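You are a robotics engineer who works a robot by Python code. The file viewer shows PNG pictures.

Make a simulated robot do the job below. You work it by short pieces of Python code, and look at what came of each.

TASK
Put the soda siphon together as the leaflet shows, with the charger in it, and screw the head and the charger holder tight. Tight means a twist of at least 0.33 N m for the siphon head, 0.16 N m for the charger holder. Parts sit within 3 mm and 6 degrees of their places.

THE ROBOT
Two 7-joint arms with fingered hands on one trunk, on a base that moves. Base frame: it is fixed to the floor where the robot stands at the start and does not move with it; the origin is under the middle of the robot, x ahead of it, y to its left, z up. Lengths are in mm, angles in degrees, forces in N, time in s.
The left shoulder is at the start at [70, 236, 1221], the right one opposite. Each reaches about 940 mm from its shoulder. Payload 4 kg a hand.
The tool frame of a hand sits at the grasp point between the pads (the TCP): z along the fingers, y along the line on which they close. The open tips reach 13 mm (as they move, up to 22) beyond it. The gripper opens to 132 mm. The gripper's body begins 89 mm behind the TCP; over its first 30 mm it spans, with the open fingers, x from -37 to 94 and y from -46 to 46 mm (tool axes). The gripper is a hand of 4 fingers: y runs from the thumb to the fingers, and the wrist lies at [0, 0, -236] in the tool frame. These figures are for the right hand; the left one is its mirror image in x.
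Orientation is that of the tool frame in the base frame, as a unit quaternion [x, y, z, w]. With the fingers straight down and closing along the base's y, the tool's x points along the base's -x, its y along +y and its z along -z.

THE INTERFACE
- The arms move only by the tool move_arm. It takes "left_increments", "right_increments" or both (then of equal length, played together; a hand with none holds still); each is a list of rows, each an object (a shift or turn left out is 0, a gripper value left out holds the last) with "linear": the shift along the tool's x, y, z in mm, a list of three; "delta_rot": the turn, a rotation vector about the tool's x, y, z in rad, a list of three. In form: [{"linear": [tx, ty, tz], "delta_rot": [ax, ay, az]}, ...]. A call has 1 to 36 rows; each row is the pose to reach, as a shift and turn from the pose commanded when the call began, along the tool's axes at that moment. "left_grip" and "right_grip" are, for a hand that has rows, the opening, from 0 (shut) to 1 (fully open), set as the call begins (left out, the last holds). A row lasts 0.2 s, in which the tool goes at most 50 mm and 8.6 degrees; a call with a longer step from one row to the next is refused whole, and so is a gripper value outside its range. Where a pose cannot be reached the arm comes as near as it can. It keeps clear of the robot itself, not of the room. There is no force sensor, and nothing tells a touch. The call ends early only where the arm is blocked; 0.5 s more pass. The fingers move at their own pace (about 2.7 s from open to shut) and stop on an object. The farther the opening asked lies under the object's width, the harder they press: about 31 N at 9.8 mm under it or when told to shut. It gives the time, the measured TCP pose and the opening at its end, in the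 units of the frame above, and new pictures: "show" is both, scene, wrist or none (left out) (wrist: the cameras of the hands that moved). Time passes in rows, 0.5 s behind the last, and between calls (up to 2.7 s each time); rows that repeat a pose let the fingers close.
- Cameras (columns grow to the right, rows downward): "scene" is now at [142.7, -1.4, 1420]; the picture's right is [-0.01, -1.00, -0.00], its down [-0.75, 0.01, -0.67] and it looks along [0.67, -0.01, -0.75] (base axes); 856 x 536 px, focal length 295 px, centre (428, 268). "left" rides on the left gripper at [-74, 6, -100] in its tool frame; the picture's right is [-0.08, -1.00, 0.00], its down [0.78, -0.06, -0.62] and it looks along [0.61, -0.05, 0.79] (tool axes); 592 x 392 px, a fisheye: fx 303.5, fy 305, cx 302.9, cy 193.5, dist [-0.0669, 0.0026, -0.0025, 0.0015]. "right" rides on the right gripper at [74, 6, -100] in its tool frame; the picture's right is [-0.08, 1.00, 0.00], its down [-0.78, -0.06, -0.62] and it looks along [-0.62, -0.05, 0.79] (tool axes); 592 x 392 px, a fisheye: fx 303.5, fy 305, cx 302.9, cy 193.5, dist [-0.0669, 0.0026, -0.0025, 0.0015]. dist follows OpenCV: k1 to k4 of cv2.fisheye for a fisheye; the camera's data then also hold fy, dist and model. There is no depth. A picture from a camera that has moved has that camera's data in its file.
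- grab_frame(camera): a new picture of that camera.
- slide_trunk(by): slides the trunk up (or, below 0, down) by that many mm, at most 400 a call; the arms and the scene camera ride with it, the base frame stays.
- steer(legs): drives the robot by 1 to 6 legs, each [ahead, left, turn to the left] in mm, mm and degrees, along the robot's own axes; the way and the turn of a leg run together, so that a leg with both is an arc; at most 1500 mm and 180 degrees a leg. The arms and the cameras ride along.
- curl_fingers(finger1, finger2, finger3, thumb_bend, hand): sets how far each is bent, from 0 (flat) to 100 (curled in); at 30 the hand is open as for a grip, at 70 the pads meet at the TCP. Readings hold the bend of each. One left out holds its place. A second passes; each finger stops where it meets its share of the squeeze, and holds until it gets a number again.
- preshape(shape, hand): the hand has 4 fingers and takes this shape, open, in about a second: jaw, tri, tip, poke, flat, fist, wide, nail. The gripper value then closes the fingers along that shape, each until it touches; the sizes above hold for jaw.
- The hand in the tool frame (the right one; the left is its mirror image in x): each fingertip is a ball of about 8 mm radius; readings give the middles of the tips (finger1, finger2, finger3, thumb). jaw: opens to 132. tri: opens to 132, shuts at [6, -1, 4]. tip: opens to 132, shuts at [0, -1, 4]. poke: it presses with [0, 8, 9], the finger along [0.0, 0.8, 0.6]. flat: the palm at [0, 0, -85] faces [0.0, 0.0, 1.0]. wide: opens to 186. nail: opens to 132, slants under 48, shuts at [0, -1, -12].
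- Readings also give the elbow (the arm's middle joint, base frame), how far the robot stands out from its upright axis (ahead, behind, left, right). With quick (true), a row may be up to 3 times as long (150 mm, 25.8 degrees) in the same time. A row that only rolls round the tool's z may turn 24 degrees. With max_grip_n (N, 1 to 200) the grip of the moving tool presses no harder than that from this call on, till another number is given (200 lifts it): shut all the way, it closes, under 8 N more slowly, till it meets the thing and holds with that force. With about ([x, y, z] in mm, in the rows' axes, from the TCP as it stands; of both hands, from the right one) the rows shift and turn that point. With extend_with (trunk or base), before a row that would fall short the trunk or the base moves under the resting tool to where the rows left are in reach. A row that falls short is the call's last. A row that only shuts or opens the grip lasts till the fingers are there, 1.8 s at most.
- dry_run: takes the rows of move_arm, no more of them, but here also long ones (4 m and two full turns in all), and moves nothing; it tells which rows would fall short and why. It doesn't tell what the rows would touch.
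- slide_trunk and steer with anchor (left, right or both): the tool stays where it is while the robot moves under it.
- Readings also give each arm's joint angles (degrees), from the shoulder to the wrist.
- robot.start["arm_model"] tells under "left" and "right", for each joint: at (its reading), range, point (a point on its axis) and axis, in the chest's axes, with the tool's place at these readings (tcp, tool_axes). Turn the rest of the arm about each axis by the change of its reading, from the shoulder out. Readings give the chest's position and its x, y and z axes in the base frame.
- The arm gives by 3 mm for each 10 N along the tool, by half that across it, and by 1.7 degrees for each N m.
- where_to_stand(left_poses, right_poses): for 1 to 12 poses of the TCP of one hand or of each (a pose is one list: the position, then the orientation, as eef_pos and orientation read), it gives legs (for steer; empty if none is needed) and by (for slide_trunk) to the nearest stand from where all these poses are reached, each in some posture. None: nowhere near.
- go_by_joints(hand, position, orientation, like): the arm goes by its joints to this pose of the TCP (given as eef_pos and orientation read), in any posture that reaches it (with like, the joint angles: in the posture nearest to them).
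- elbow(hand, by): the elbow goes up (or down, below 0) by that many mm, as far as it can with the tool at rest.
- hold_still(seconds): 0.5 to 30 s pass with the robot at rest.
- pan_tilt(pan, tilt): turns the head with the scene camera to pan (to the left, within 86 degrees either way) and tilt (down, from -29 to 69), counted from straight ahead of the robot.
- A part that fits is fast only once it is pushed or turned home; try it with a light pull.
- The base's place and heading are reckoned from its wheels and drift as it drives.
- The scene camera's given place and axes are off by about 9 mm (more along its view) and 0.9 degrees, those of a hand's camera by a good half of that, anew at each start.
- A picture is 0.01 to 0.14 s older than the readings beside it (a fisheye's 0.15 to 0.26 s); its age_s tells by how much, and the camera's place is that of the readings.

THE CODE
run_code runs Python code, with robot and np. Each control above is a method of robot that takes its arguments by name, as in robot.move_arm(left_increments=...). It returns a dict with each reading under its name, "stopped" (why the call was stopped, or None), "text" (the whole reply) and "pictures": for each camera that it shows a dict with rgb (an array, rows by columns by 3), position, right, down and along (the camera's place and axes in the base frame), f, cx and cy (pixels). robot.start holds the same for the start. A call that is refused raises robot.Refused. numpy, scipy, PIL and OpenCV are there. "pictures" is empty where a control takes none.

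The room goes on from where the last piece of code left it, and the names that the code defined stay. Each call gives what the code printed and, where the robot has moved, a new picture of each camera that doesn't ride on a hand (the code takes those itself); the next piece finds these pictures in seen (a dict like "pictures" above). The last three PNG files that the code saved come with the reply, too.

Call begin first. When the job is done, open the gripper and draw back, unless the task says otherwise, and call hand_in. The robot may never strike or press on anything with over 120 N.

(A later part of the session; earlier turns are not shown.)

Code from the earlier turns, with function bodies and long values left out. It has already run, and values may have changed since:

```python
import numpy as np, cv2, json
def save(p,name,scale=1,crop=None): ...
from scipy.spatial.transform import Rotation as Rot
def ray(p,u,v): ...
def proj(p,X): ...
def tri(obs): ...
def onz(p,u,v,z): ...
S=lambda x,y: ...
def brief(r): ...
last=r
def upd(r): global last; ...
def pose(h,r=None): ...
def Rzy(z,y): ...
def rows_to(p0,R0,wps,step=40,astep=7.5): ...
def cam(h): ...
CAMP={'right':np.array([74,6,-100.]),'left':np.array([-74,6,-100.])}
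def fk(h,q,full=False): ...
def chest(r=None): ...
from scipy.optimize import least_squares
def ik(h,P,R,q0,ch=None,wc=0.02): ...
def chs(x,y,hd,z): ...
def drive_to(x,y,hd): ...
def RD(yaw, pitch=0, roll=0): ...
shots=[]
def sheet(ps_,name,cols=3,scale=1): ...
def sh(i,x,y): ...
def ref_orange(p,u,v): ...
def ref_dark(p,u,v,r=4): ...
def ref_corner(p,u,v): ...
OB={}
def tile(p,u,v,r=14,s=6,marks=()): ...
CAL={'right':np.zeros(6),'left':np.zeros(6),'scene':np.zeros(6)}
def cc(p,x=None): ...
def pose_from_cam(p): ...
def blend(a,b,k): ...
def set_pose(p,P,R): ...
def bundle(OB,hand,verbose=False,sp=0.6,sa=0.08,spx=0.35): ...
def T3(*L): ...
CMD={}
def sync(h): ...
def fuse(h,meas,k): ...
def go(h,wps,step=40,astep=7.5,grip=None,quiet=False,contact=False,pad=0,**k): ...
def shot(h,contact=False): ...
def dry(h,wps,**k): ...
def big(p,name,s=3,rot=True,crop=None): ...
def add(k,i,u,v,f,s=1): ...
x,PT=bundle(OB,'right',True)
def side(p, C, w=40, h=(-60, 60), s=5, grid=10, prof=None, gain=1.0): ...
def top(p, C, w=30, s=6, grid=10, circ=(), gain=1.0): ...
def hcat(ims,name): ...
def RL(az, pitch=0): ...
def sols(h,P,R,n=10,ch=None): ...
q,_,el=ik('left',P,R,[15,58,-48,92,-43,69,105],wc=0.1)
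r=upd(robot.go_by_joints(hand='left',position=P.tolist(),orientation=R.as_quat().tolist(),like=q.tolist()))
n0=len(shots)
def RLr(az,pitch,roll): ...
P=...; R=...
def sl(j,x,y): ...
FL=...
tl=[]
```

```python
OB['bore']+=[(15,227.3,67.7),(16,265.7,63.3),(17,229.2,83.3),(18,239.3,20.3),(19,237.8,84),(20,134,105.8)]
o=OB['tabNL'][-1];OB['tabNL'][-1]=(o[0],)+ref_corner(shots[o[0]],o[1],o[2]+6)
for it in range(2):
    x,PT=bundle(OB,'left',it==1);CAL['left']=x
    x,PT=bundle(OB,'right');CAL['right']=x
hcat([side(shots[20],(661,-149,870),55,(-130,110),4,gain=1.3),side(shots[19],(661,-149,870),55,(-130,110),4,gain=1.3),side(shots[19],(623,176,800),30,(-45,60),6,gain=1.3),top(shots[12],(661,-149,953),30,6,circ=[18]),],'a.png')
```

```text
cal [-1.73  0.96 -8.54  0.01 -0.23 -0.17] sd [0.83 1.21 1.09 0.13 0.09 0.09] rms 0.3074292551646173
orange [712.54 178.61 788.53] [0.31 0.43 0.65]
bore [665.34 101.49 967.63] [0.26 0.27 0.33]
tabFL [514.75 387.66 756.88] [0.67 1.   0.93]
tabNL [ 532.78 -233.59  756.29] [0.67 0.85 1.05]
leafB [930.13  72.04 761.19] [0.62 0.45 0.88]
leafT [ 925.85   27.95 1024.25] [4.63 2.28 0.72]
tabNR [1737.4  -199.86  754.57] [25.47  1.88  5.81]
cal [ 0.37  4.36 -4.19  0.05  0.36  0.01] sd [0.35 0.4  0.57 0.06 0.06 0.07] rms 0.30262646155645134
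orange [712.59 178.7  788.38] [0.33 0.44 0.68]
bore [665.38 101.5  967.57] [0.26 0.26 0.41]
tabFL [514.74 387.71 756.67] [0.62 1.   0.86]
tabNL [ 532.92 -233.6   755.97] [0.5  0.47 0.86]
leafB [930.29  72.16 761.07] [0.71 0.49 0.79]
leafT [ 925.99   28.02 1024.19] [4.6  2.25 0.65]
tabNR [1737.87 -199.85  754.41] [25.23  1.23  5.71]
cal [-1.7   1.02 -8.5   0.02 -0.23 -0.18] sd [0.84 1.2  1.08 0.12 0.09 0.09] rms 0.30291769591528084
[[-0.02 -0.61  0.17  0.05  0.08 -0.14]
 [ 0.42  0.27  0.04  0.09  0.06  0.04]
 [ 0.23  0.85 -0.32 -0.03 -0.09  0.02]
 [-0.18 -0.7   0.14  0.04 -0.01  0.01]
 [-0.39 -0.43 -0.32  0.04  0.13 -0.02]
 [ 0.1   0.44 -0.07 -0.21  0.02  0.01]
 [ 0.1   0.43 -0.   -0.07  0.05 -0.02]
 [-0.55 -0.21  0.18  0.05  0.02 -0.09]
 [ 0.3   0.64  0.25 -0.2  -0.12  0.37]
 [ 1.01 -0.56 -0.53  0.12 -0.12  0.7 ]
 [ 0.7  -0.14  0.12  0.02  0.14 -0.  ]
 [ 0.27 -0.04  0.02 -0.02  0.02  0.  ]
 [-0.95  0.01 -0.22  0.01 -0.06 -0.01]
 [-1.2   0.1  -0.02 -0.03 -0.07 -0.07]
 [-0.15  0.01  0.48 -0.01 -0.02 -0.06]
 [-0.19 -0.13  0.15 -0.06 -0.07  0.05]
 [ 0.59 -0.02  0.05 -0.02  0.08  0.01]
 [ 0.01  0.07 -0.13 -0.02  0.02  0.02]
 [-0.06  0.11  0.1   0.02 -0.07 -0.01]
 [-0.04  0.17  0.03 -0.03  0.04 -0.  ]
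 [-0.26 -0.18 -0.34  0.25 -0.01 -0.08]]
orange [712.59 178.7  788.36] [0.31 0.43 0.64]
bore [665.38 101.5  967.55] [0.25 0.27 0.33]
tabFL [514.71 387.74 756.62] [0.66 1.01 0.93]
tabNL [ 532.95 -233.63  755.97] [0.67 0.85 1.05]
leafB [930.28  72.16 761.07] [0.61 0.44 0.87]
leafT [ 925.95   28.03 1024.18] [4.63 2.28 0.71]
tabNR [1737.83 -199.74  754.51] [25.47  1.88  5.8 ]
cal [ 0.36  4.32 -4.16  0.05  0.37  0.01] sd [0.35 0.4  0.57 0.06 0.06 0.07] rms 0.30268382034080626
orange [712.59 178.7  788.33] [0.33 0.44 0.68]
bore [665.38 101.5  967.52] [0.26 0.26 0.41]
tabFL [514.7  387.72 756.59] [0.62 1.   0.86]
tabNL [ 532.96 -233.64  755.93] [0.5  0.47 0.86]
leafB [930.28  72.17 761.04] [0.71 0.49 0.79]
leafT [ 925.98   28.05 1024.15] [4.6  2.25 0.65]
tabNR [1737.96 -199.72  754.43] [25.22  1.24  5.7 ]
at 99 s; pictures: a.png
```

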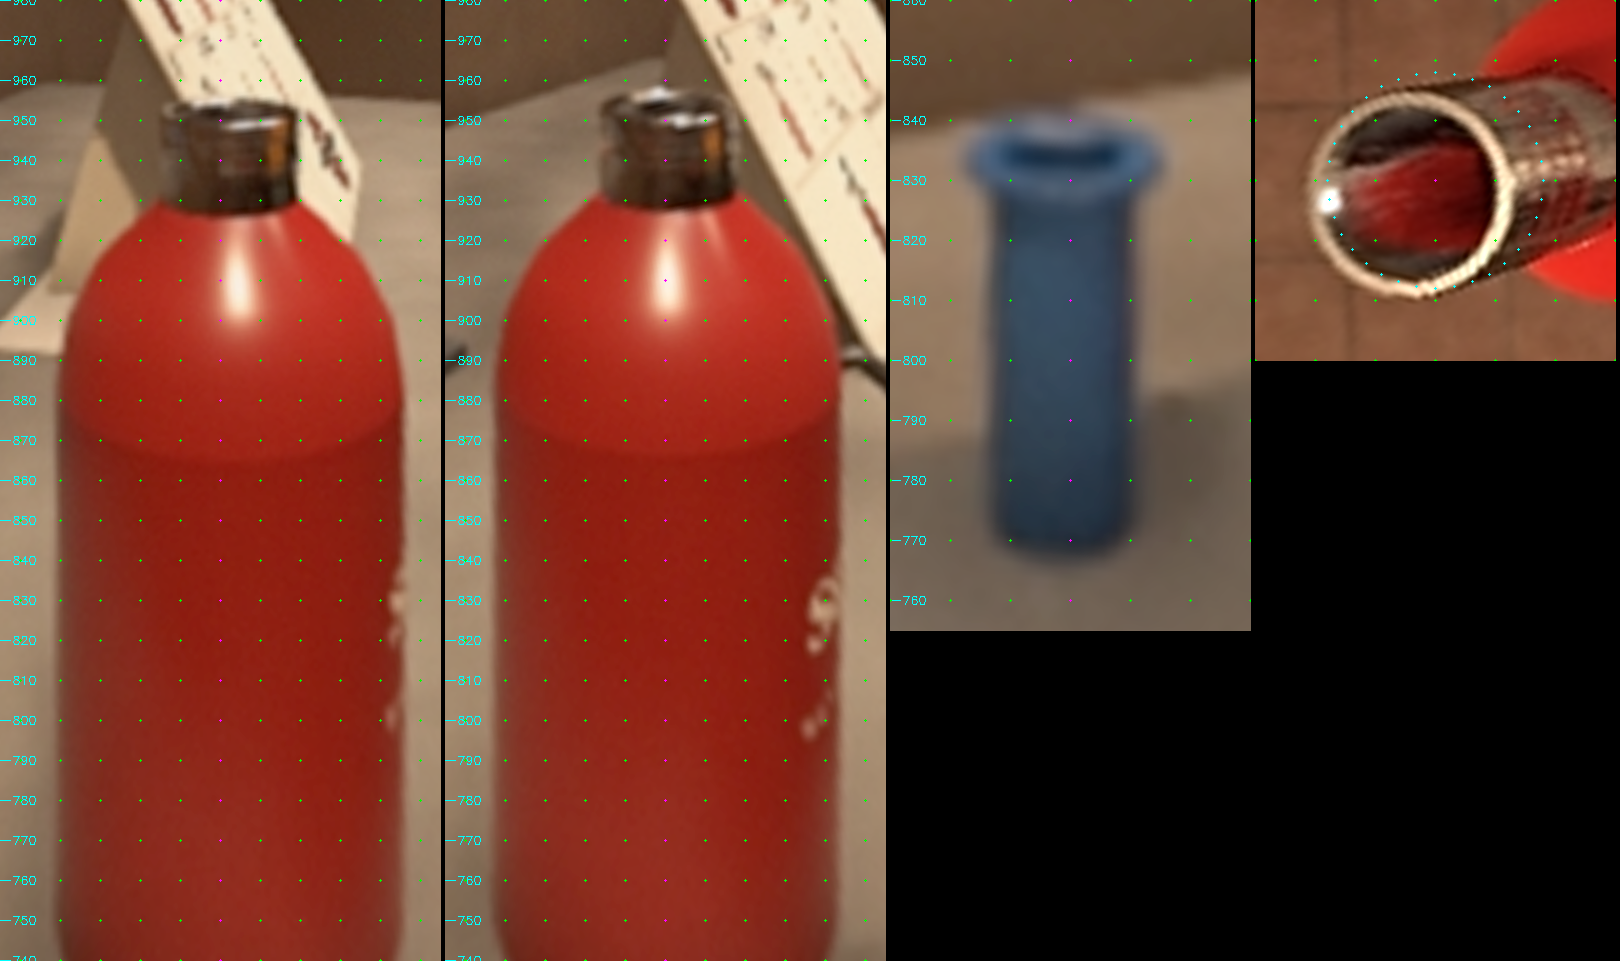

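```python
B=np.array([659,-152,952.])
go('right',[((659,-152,1040),RD(200))]);go('right',[((659,-152,1000),RD(200))],step=20,pad=1)
a=shot('right');ims=[]
def grip(h,w,n=None,contact=False,pad=0,quiet=False):
    k={} if n is None else {'max_grip_n':n}
    r=upd(robot.move_arm(**{h+'_increments':[{'linear':[0,0,0]}]*(1+pad),h+'_grip':float(np.clip(w/132,0,1))},**k))
    if not quiet: print('w',r[h+'_width'],r[h+'_fingertips'],r[h+'_bend'],r['stopped'])
    return r
for w in(60,34,18):
    grip('right',w,pad=4);b=shot('left');ims.append(side(b,(659,-152,1000),60,(-60,70),4,gain=1.5))
c=shot('right')
hcat(ims,'a.png');hcat([top(a,B,25,8,circ=[17,14]),cv2.resize(c['rgb'],None,fx=2,fy=2)],'b.png')
```

```text
right [ 658.4 -153.6 1039.7] err [-0.6 -1.6 -0.3] ang [ 0.38 -0.17 -0.3 ] w 132.2 J [119.0, 4.8, -106.6, 120.6, -63.5, 17.7, 31.0]
right [ 656.5 -152.6  998.2] err [-2.5 -0.6 -1.8] ang [ 0.25 -0.07 -0.3 ] w 132.2 J [115.3, 2.8, -110.8, 119.7, -61.1, 12.6, 30.9]
w 59.4 [[22.6, 37.6, 5.0], [0.4, 37.3, 4.8], [-23.2, 36.4, 5.5], [-0.7, -39.1, 4.0]] [52.0, 52.0, 52.0, 52.0] None
w 33.7 [[23.1, 24.1, 5.6], [-0.2, 25.3, 5.4], [-23.2, 24.9, 5.8], [0.3, -25.6, 2.7]] [59.0, 60.0, 59.0, 60.0] None
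w 16.7 [[22.6, 17.0, 5.8], [0.4, 17.1, 5.7], [-22.5, 16.9, 6.0], [0.7, -17.2, 4.5]] [64.0, 64.0, 64.0, 65.0] None
at 109 s; pictures: scene, a.png, b.png
```

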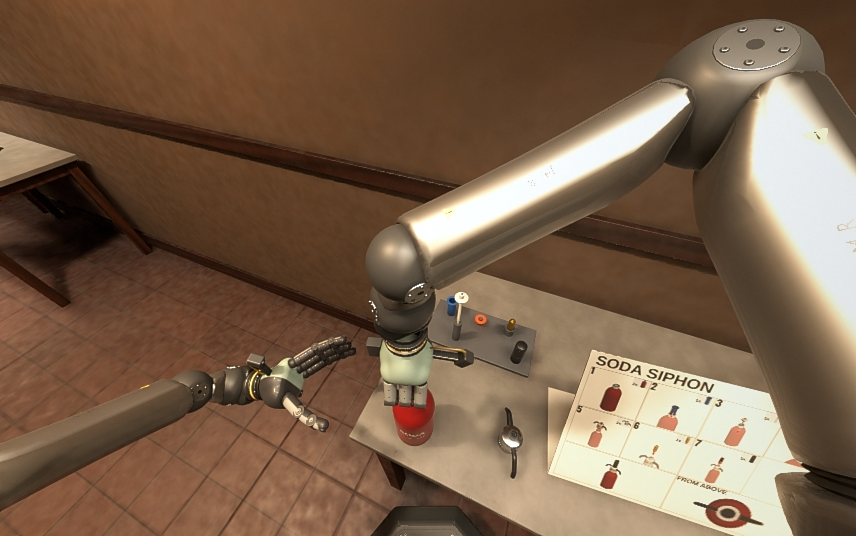

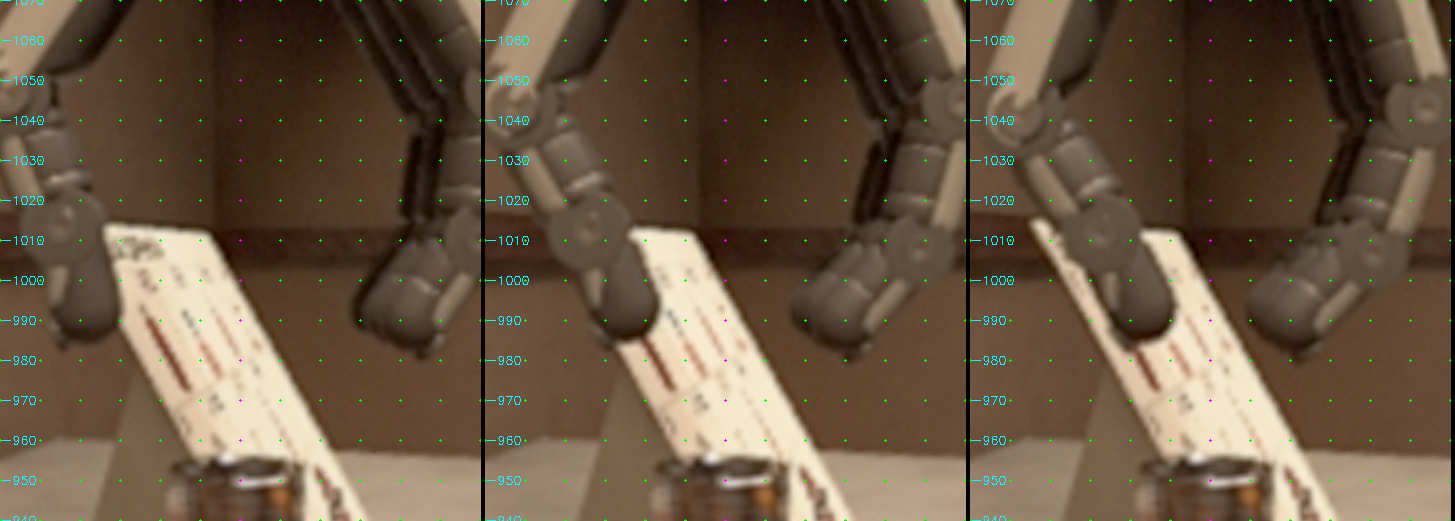

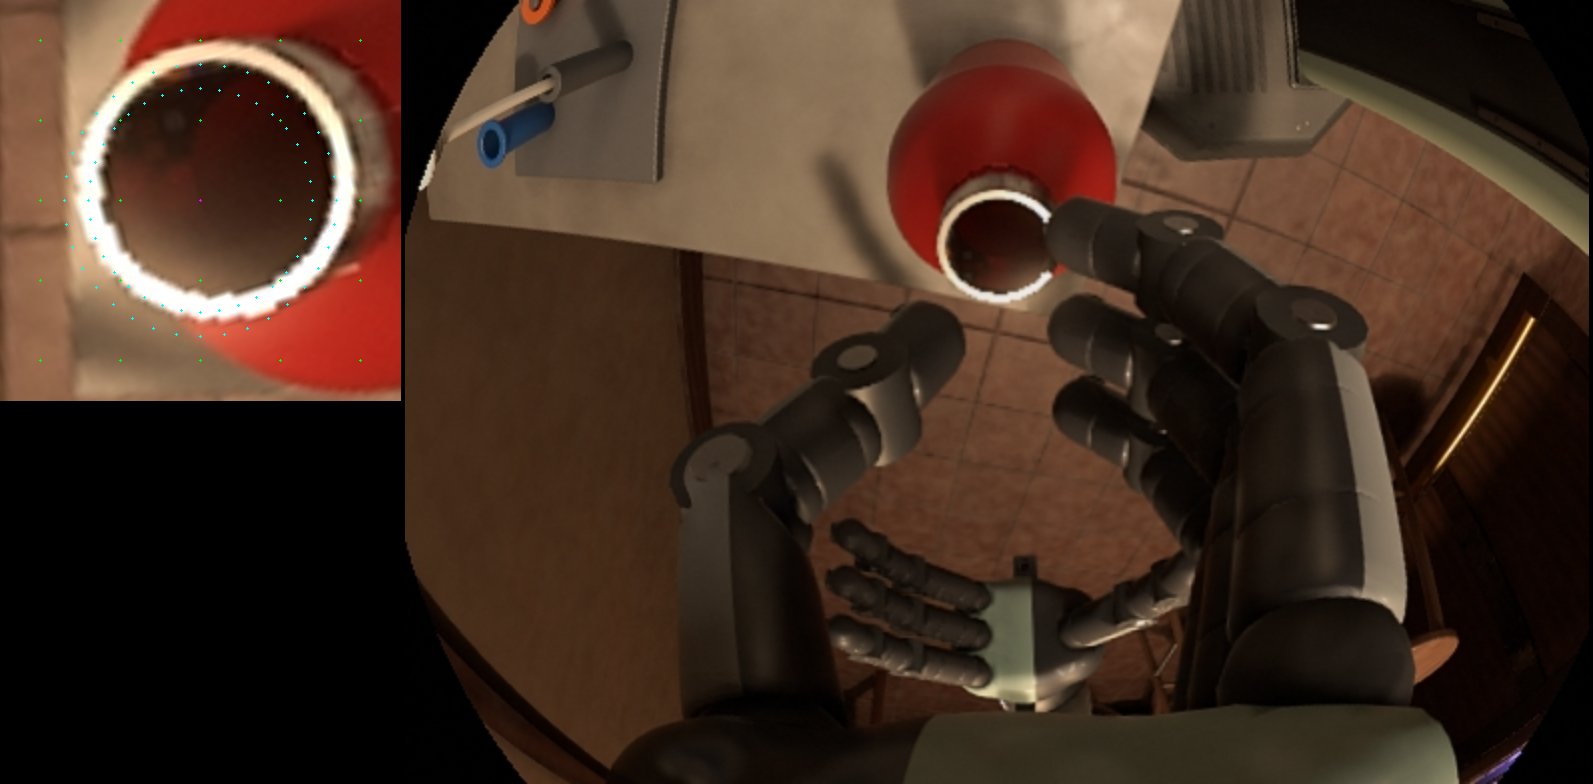

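```python
B=np.array([660.5,-150.5,952.])
go('right',[((680,-100,1110),RD(220))],grip=60/132)
go('left',[((480,-215,1010),RL(20,15))])
r=upd(robot.slide_trunk(by=-50));brief(r);sync('left');sync('right')
BL=np.array([622,176,833.5])
dry('right',[((622,176,1040),RD(300)),((622,176,838),RD(300))]);
go('right',[((622,176,1050),RD(300))],pad=1)
a=shot('right');hcat([top(a,BL,30,6,circ=[16.7]),cv2.resize(a['rgb'],None,fx=2,fy=2)],'a.png')
```

```text
right [ 678.9  -98.6 1111.2] err [-1.1  1.4  1.2] ang [-0.01  0.36 -0.01] w 58.1 J [128.6, 13.9, -107.7, 119.2, -64.0, 28.5, 1.3]
left [ 480.  -216.  1010.5] err [ 0.  -1.   0.5] ang [-0.06 -0.11 -0.05] w 131.8 J [17.6, 69.8, -55.0, 95.0, -17.4, 81.0, 125.9]
t 112.6 stopped None
left [480.7, -216.9, 962.4] [-0.107, 0.6, 0.137, 0.781] 131.8 jaw J [19.4, 70.5, -58.5, 95.3, -11.8, 81.0, 129.7] E [281.2, -578.6, 1122.5]
right [679.6, -99.0, 1061.6] [0.94, 0.341, -0.002, 0.0] 58.4 jaw J [128.8, 13.7, -108.1, 119.2, -63.7, 28.6, 1.5] E [954.4, -29.6, 1456.8]
base [837.7, -463.3, 115.4] chest [837.6, -461.9, 1251.4]
8 every row is in reach
right fingertips at the last pose, as now bent (base frame): [[642.0, 214.0, 832.0], [654.0, 194.0, 832.0], [665.0, 174.0, 832.0], [588.0, 156.0, 834.0]]
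right [ 621.9  175.9 1051. ] err [-0.1 -0.1  1. ] ang [0.11 0.2  0.25] w 58.4 J [118.3, -2.5, -136.9, 55.6, -64.4, 49.5, -127.4]
at 115 s; pictures: scene, a.png
```

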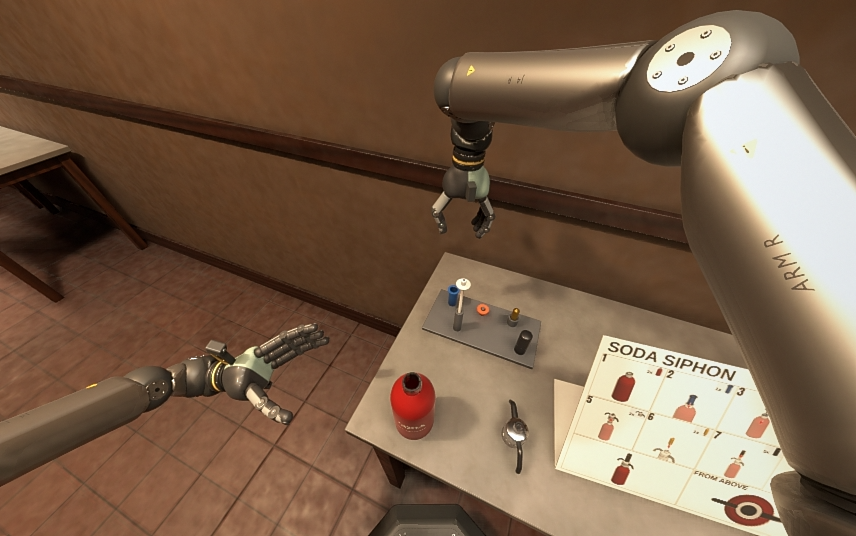

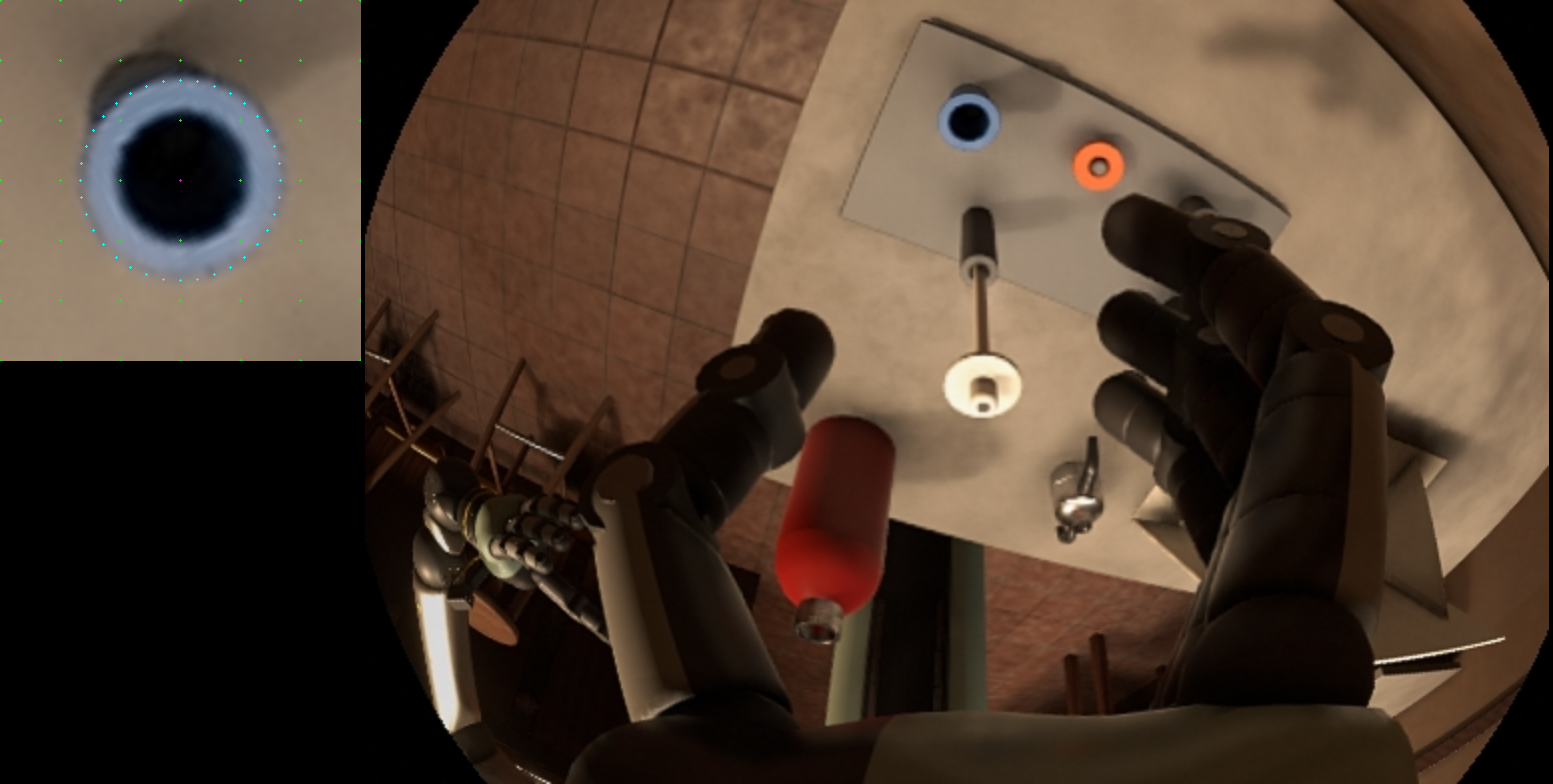

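```python
from scipy.ndimage import map_coordinates,gaussian_filter1d
def circfit(p,C,r,ch,pol,win=3,angs=None,ax=None,verbose=True):
    # fit circle (normal ax) to edges; ch: rgb weights, pol=+1 if brighter outside
    q=cc(p);g=p['rgb'].astype(float)@np.array(ch,float);C=np.array(C,float)
    ax=np.array([0,0,1.]) if ax is None else np.array(ax,float);e1=np.array([1,0,0.])-ax*ax[0];e1/=np.linalg.norm(e1);e2=np.cross(ax,e1)
    th=np.radians(np.arange(0,360,5) if angs is None else np.array(angs));D=np.stack([np.cos(th),np.sin(th)],1)
    for it in range(3):
        rs=np.arange(r-win,r+win+.01,.1);pts=[]
        for d in D:
            uv=proj(q,C+np.outer(rs,d[0]*e1+d[1]*e2));v=map_coordinates(g,[uv[:,1],uv[:,0]],order=1)
            dv=gaussian_filter1d(v,4,order=1,mode='nearest')*pol;pts.append(rs[np.argmax(dv)]*d)
        pts=np.array(pts);s=least_squares(lambda x:np.linalg.norm(pts-x[:2],axis=1)-x[2],[0,0,r],loss='cauchy',f_scale=0.3)
        C=C+s.x[0]*e1+s.x[1]*e2;r=s.x[2];win=max(1.5,win*.6)
    if verbose: print('circle',C,'r',round(r,2),'mad',round(float(np.median(np.abs(s.fun))),2))
    return C,r
def lview(X,az,d,z,pitch=15):
    R=RL(az,pitch);a=np.radians(az);c=np.array([X[0]-d*np.cos(a),X[1]-d*np.sin(a),z]);return c-R.apply(CAMP['left']),R
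circfit(a,BL+[0,0,1.5],10.5,[0,0,1],1)
go('right',[((622.4,176.6,875),RD(300))],step=25,pad=1)
a=shot('right');circfit(a,BL+[0,0,1.5],10.5,[0,0,1],1)
P,R=lview(BL,45,240,910);print(P)
go('left',[((470,-60,940),RL(40,15)),(P,R)],pad=1);b=shot('left')
hcat([side(b,BL,50,(-70,90),5,gain=1.4),cv2.resize(a['rgb'],None,fx=2,fy=2)],'a.png')
```

```text
circle [622.27 176.8  835.  ] r 10.86 mad 0.11
right [620.4 176.4 874.4] err [-2.  -0.2 -0.6] ang [0.   0.   0.16] w 58.4 J [97.5, -1.1, -129.4, 49.1, -62.7, 30.7, -129.9]
circle [623.06 175.44 835.  ] r 11.15 mad 0.13
[538.38  83.9  864.4 ]
left [539.3  82.4 865.9] err [ 0.92 -1.5   1.5 ] ang [ 0.15 -0.06 -0.05] w 131.8 J [32.0, 27.5, -56.1, 58.0, -10.5, 59.2, 125.9]
at 120 s; pictures: scene, a.png
```

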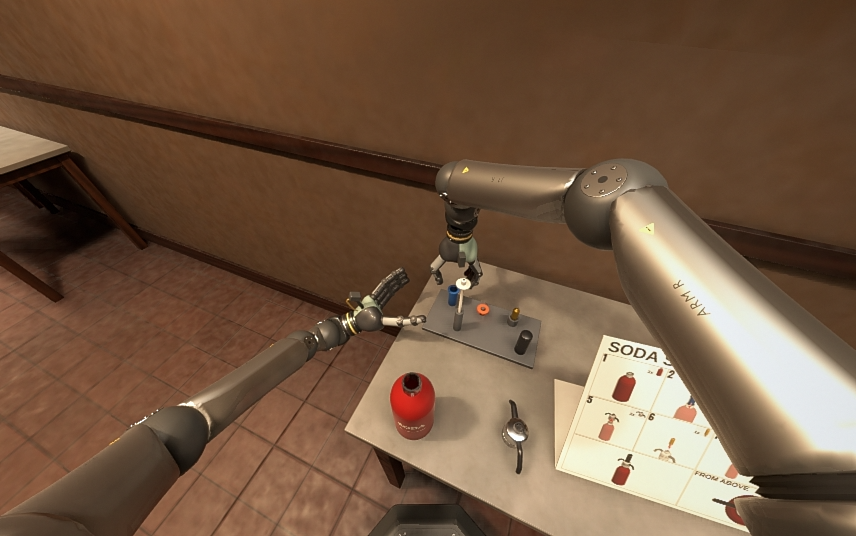

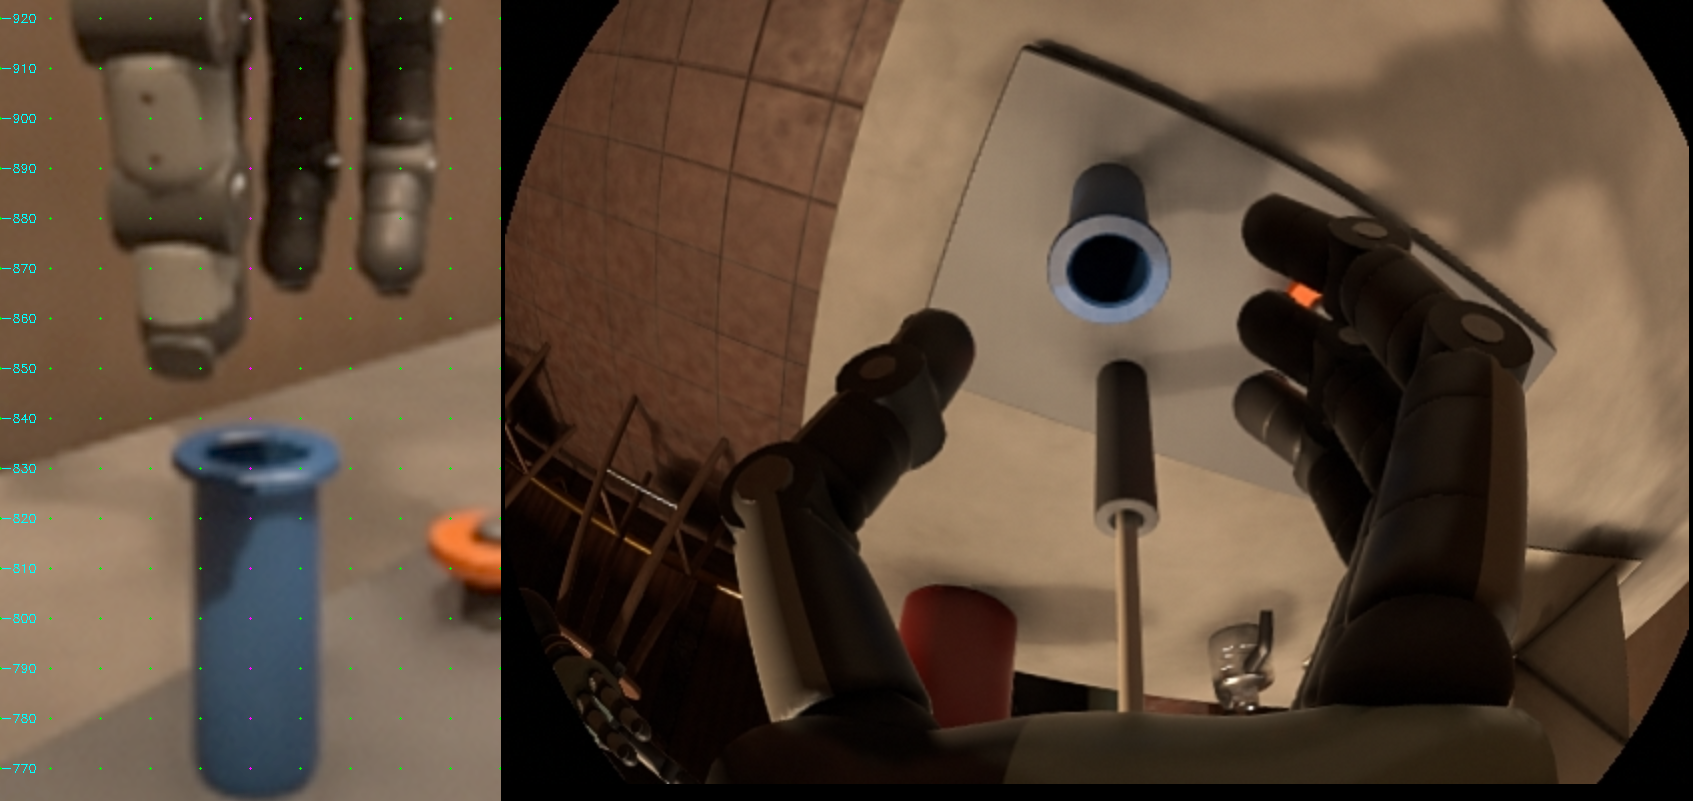

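```python
def draw(p,pts,s=3,crop=None,col=(0,255,0),gain=1.3,im=None):
    crop=crop or (0,0,p['rgb'].shape[1],p['rgb'].shape[0])
    if im is None:
        im=cv2.resize(p['rgb'][crop[1]:crop[3],crop[0]:crop[2]],None,fx=s,fy=s,interpolation=cv2.INTER_CUBIC);im=(255*(im/255.)**(1/gain)).astype(np.uint8)
    if len(pts):
      for u,v in np.atleast_2d(proj(cc(p),pts)): cv2.circle(im,(int(round((u-crop[0]+.5)*s-.5)),int(round((v-crop[1]+.5)*s-.5))),1,col,-1)
    return im
def ring(C,r,ax=(0,0,1),n=36):
    ax=np.array(ax,float);ax/=np.linalg.norm(ax);e1=np.cross(ax,[0.3,1,0.1]);e1/=np.linalg.norm(e1);e2=np.cross(ax,e1);t=np.linspace(0,2*np.pi,n,endpoint=False)
    return np.array(C)+r*(np.outer(np.cos(t),e1)+np.outer(np.sin(t),e2))
def balls(p,h='right',PR=None):
    P,R=PR or CMD[h];return np.vstack([ring(P+R.apply(t),8,P+R.apply(t)-cc(p)['position'],20) for t in last[h+'_fingertips']])
def around(p,X,w=70,h=60):
    u,v=proj(cc(p),X);u=int(np.clip(u,w,592-w));v=int(np.clip(v,h,392-h));return (u-w,v-h,u+w,v+h)
BL=np.array([622.9,175.4,833.5])
go('right',[((623.3,175.7,838),RD(300))],step=12,pad=1,grip=48/132)
a=shot('right');b=shot('left');print(CMD['right'][0]);C,_=circfit(a,BL,11,[0,0,1],1);circfit(a,BL,16.7,[-1,0,1],-1)
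hcat([draw(b,np.vstack([balls(b),ring(C,16.7)]),6,around(b,BL)),draw(a,np.vstack([balls(a),ring(C,16.7)]),3,around(a,BL,140,120))],'a.png')
```

```text
right [623.2 175.6 837.8] err [-0.1 -0.1 -0.2] ang [0.06 0.1  0.16] w 47.2 J [92.3, -2.1, -128.3, 44.9, -62.2, 27.8, -131.9]
[623.04 175.44 837.91]
circle [623.85 174.47 833.5 ] r 11.31 mad 0.11
circle [623.61 174.95 833.5 ] r 16.92 mad 0.1
at 122 s; pictures: scene, a.png
```

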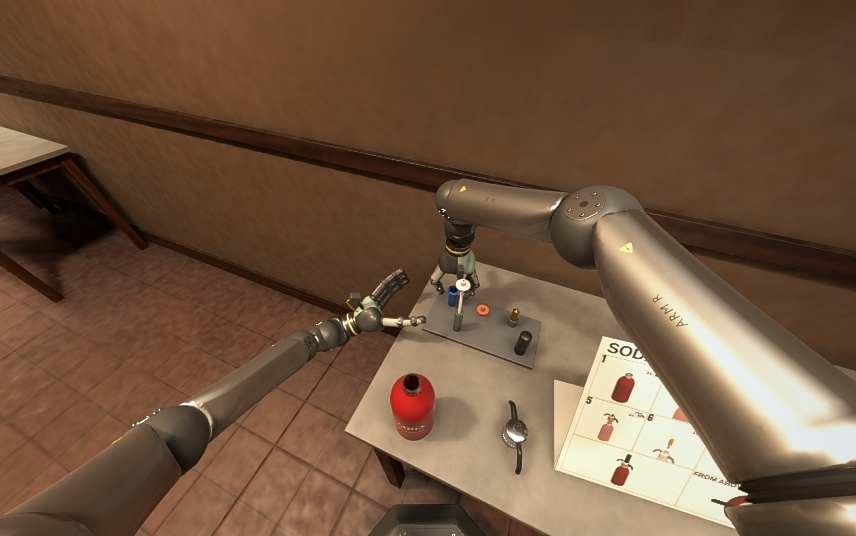

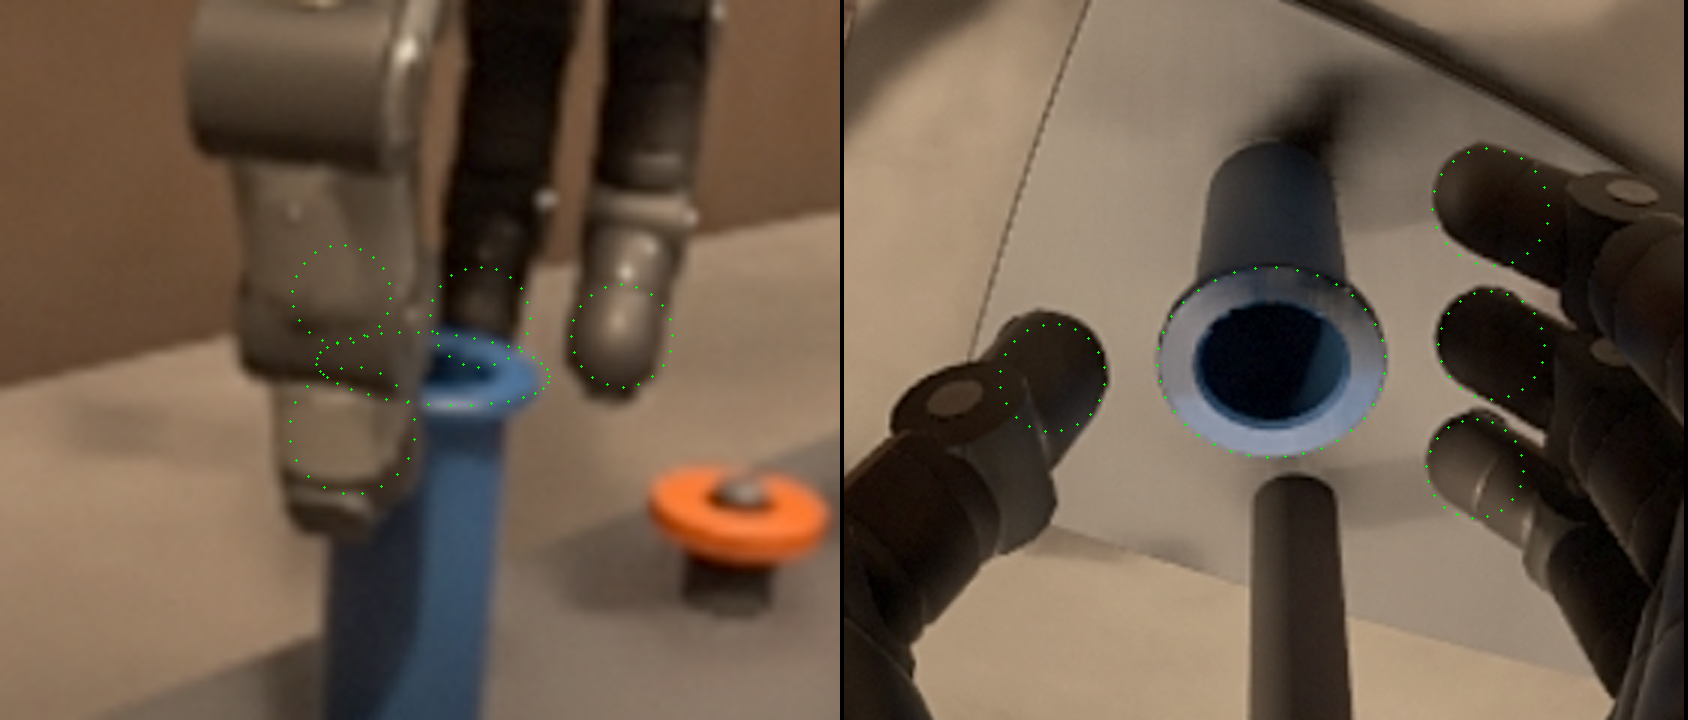

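```python
go('right',[((624.2,175.1,836.2),RD(300))],pad=1)
grip('right',38,pad=2);grip('right',29,n=14,pad=4)
a=shot('right');circfit(a,BL,11.2,[0,0,1],1)
go('right',[(CMD['right'][0]+[0,0,20],None)],step=7,pad=1)
a=shot('right');b=shot('left');C,_=circfit(a,BL+[0,0,20],11.2,[0,0,1],1);print(last['right_fingertips'])
hcat([draw(b,np.vstack([balls(b),ring(C,16.7),ring(C-[0,0,63],12)]),5,around(b,BL,70,80)),draw(a,np.vstack([balls(a),ring(C,16.7),ring(C-[0,0,63],12)]),3,around(a,C,140,130))],'a.png')
```

```text
right [622.8 175.2 836.2] err [-1.4  0.1  0. ] ang [0.06 0.1  0.16] w 47.2 J [92.1, -2.0, -128.4, 44.8, -62.0, 27.7, -131.9]
w 37.4 [[23.0, 27.4, 4.6], [-0.1, 27.8, 6.0], [-23.7, 27.4, 5.1], [-0.1, -28.7, 3.8]] [58.0, 58.0, 58.0, 59.0] None
w 25.6 [[23.0, 19.4, 4.9], [0.4, 19.8, 4.7], [-22.9, 20.0, 4.9], [0.0, -21.3, 3.5]] [63.0, 63.0, 63.0, 62.0] None
circle [621.   174.53 833.5 ] r 11.56 mad 0.77
right [624.6 175.4 856.1] err [ 0.6   0.49 -0.03] ang [0.06 0.09 0.11] w 28.3 J [94.4, -1.0, -127.5, 47.2, -63.4, 27.8, -131.6]
circle [623.87 176.55 853.5 ] r 12.01 mad 0.1
[[23.0, 22.0, 5.9], [0.4, 21.5, 5.5], [-23.0, 22.2, 4.8], [-0.4, -22.8, 1.7]]
at 127 s; pictures: scene, a.png
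```

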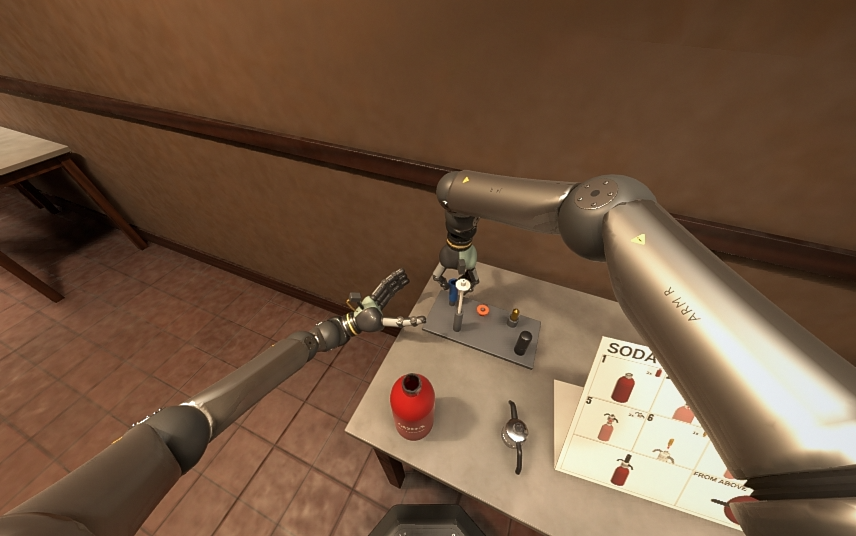

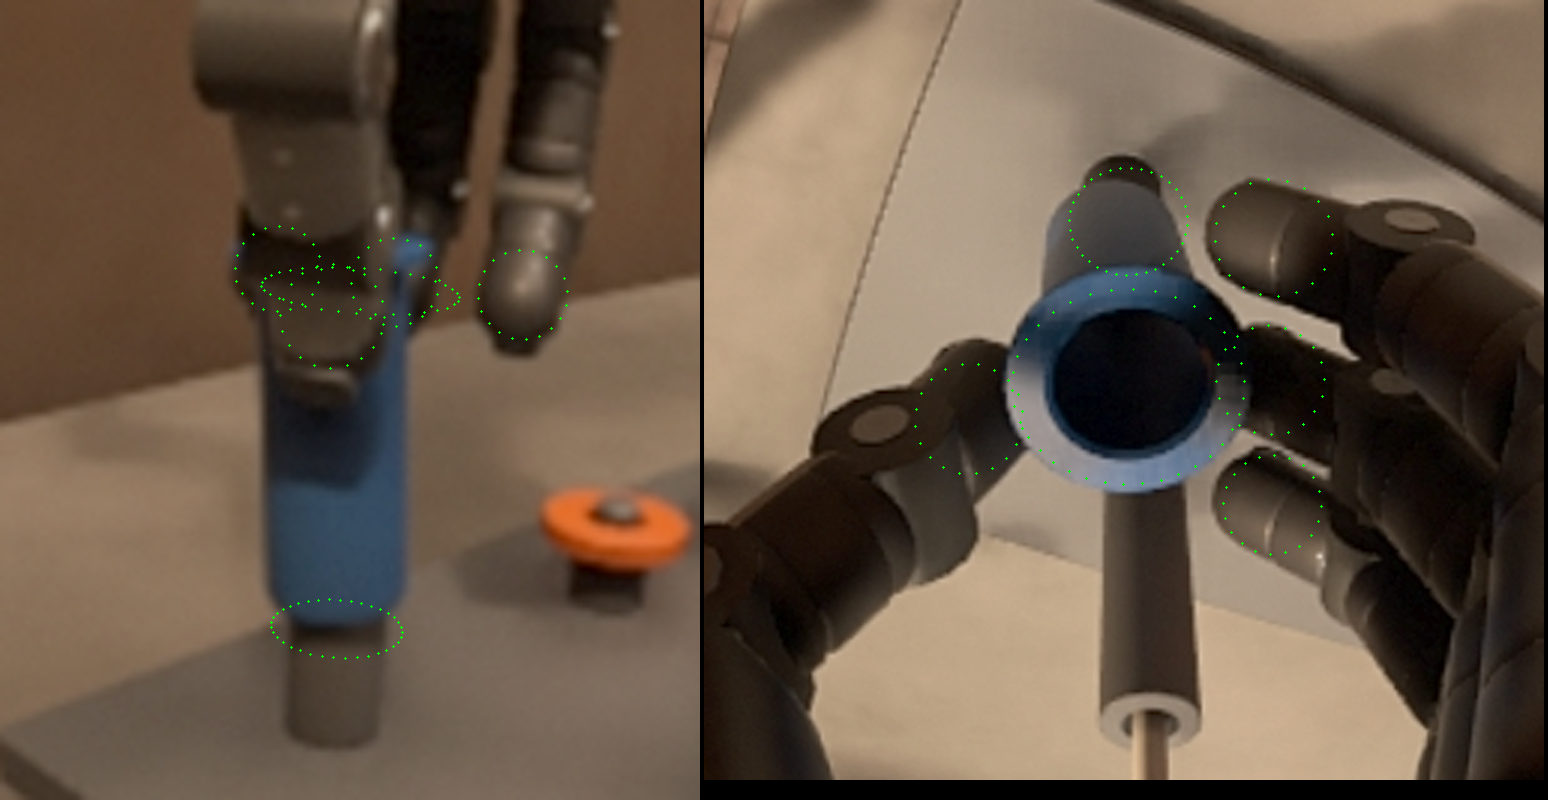

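```python
grip('right',20,n=14,pad=6)
a=shot('right');b=shot('left');C,_=circfit(a,BL+[0,0,30],11.2,[0,0,1],1);print(last['right_fingertips'])
hcat([draw(b,np.vstack([balls(b),ring(C,16.7),ring(C-[0,0,63],12)]),5,around(b,BL,70,80)),draw(a,np.vstack([balls(a),ring(C,16.7),ring(C-[0,0,63],12)]),3,around(a,C,140,130))],'a.png')
```

```text
w 19.9 [[22.8, 17.2, 4.9], [-0.3, 16.8, 5.7], [-22.6, 16.8, 4.4], [-0.9, -17.9, 3.1]] [65.0, 66.0, 65.0, 64.0] None
circle [622.36 175.41 863.5 ] r 11.91 mad 0.75
[[22.8, 17.2, 4.9], [-0.3, 16.8, 5.7], [-22.6, 16.8, 4.4], [-0.9, -17.9, 3.1]]
at 129 s; pictures: scene, a.png
```

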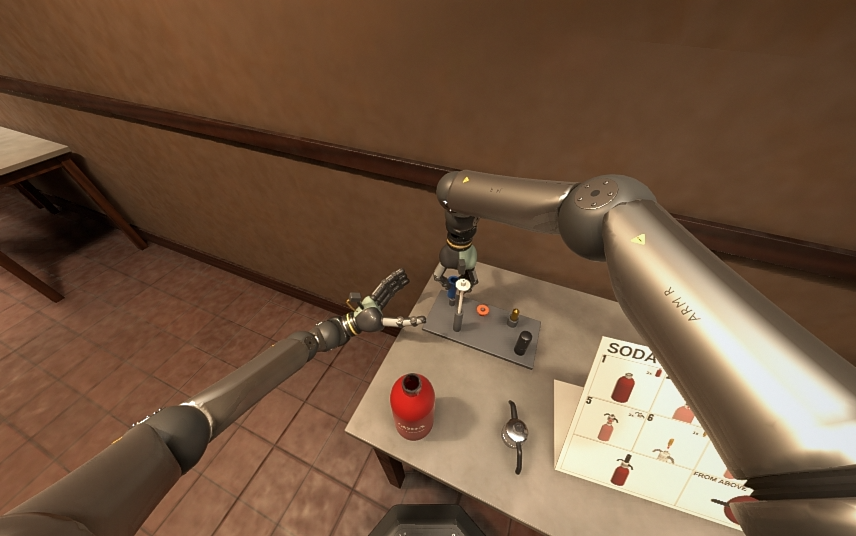

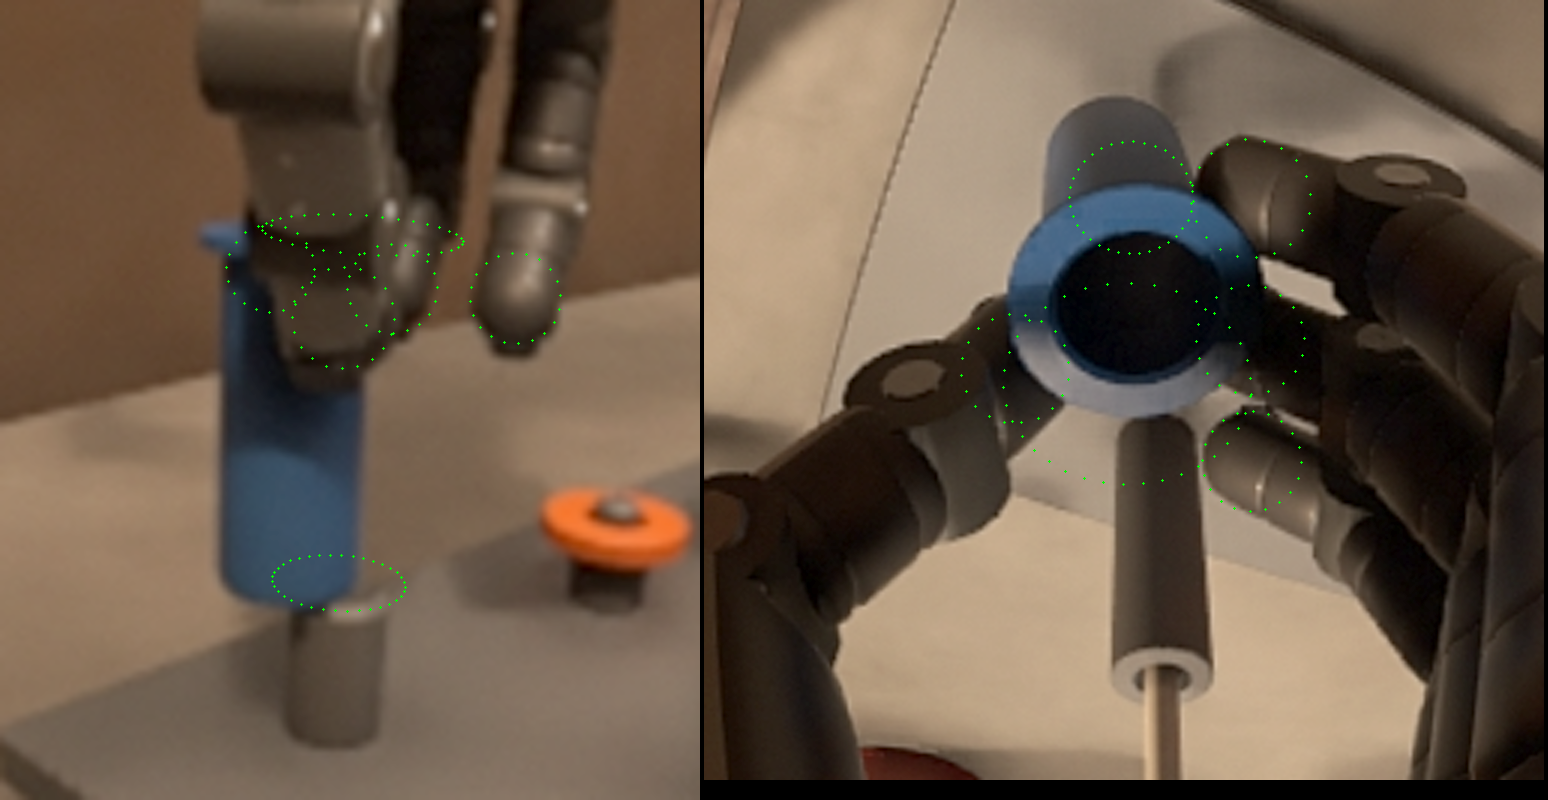

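```python
def model_pts(q,C,ax,els):
    # els: ('side',h0,h1,r) silhouette lines; ('ring',h,r,which) which: 'all','near','far'; h along ax from C
    cp=q['position'];P=[];N=[]
    for e in els:
        if e[0]=='side':
            for hh in np.linspace(e[1],e[2],max(3,int(abs(e[2]-e[1])/1.5))):
                c=C+ax*hh;d=cp-c;d=d-ax*(d@ax);L=np.linalg.norm(d);d/=L;t=np.cross(ax,d);cs=e[3]/L;sn=np.sqrt(1-cs*cs)
                for sg in(e[4] if len(e)>4 else (1,-1)):
                    n=d*cs+sg*t*sn;P.append(c+n*e[3]);N.append(n)
        else:
            c=C+ax*e[1];d=cp-c;d=d-ax*(d@ax);d/=np.linalg.norm(d);t=np.cross(ax,d)
            w=e[3] if len(e)>3 else 'all';A={'all':np.arange(0,360,8),'near':np.arange(-72,73,8),'far':np.arange(108,253,8)}[w] if isinstance(w,str) else np.array(w)
            for th in np.radians(A):
                n=d*np.cos(th)+t*np.sin(th);P.append(c+n*abs(e[2]));N.append(n*np.sign(e[2]))
    return np.array(P),np.array(N)
def axof(t,R=None):
    a=np.array([np.radians(t[0]),np.radians(t[1]),1.]);a/=np.linalg.norm(a);return a
def fitrev(views,C,tilt=(0,0),wins=(6,4,2.5,2),prior=(30,30,30,5,5),show=None,dr=False):
    # views: list of (shot,els,feat,minstep); feat(rgb)-> high inside. ('side' & 'ring' edges: falling outward)
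    x0=np.r_[C,tilt,0.];x=x0.copy();pr=np.r_[prior,2 if dr else 1e-3]
    V=[(cc(v[0]),v[1],v[2](v[0]['rgb'].astype(float)),v[3]) for v in views]
    def pts(q,els,x):
        P,N=model_pts(q,x[:3],axof(x[3:5]),els);P=P+N*x[5];return P,N
    for w in wins:
        M=[]
        for q,els,g,ms in V:
            P,N=pts(q,els,x);uv=proj(q,P);n=proj(q,P+N*0.3)-uv;n/=np.linalg.norm(n,axis=1)[:,None]
            ss=np.arange(-w-2,w+2.01,.2);S=uv[:,None]+ss[None,:,None]*n[:,None];v=map_coordinates(g,[S[...,1],S[...,0]],order=1,mode='nearest')
            dv=-gaussian_filter1d(v,3,axis=1,order=1,mode='nearest')*5;dv[:,np.abs(ss)>w]=-1e9;k=dv.argmax(1);ok=(dv.max(1)>ms)&(np.abs(ss[k])<w-.1)
            M.append((uv+ss[k][:,None]*n,n,ok))
        def f(x):
            o=[(((proj(q,pts(q,els,x)[0])-m)*n).sum(1))[ok] for (q,els,g,ms),(m,n,ok) in zip(V,M)]
            return np.r_[np.concatenate(o)/0.5,(x-x0)/pr*2]
        s=least_squares(f,x,loss='cauchy',f_scale=max(1,w/2),x_scale=np.minimum(pr,1));x=s.x
    print('fit C',x[:3],'tilt',x[3:5],'dr',round(x[5],2),'n',[int(m[2].sum()) for m in M],'mad px',round(float(np.median(np.abs(s.fun[:-6])))*.5,2))
    if show:
        ims=[]
        for v,(q,els,g,ms),(m,n,ok) in zip(views,V,M):
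            P=pts(q,els,x)[0];uv=proj(q,P);lo=np.maximum(uv.min(0)-18,0).astype(int);hi=np.minimum(uv.max(0)+18,[592,392]).astype(int);sc=min(8,max(2,int(640/(hi-lo).max())))
            im=draw(v[0],P,sc,(lo[0],lo[1],hi[0],hi[1]),gain=1.5)
            for u,vv in m[ok]: cv2.circle(im,(int(round((u-lo[0]+.5)*sc-.5)),int(round((vv-lo[1]+.5)*sc-.5))),0,(255,0,255),-1)
            ims.append(im)
        hcat(ims,show)
    return x[:3],axof(x[3:5])
fblue=lambda im:100*(im[...,2]-im[...,0])/(im.sum(2)/1.5+20)
Rr=CMD['right'][1];C0=CMD['right'][0]+Rr.apply([9,-0.5,0]);C0[2]=863
ELb_r=[('ring',-1,16.9,'all'),('side',-62,-35,12),('ring',-63,12,'near')]
ELb_l=[('side',-62,-8,12),('ring',-63,12,'near'),('ring',-1.5,16.9,np.arange(-110,-69,8))]
C,ax=fitrev([(a,ELb_r,fblue,2),(b,ELb_l,fblue,2)],C0,show='a.png');print(C-63*ax,Rr.inv().apply(C-CMD['right'][0]))
```

```text
fit C [618.34 187.09 862.8 ] tilt [2.46 5.37] dr 0.0 n [90, 88] mad px 0.4
[615.66 181.21 800.13] [13.31  1.27 -6.58]
at 129 s; pictures: a.png
```

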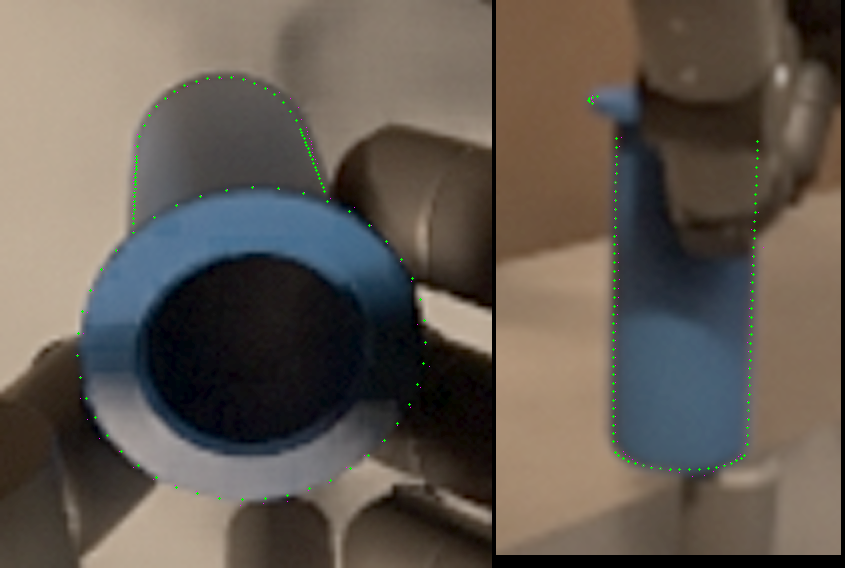

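```python
P=CMD['right'][0]
go('right',[(P+[0,0,1.5],None),(P+[7.3,-5.9,1.5],None)],step=1.5,pad=1,contact=True)
a=shot('right');b=shot('left')
C,ax=fitrev([(a,ELb_r,fblue,2),(b,ELb_l,fblue,2)],C+[7.3,-5.9,1.5],(2,5));print(C-63*ax,Rr.inv().apply(C-CMD['right'][0]))
hcat([draw(b,ring([623,175.3,798],8.3),5,around(b,BL,70,80)),draw(a,[],3,around(a,C,140,130))],'a.png')
```

```text
right [632.  169.6 858.5] err [0.79 0.56 0.79] ang [0.05 0.07 0.07] w 18.3 J [95.3, 1.5, -125.9, 51.8, -63.4, 25.5, -130.3]
fit C [625.12 181.69 864.45] tilt [1.22 4.11] dr 0.0 n [93, 86] mad px 0.4
[623.78 177.18 801.62] [14.06  0.92 -6.81]
at 131 s; pictures: scene, a.png
```

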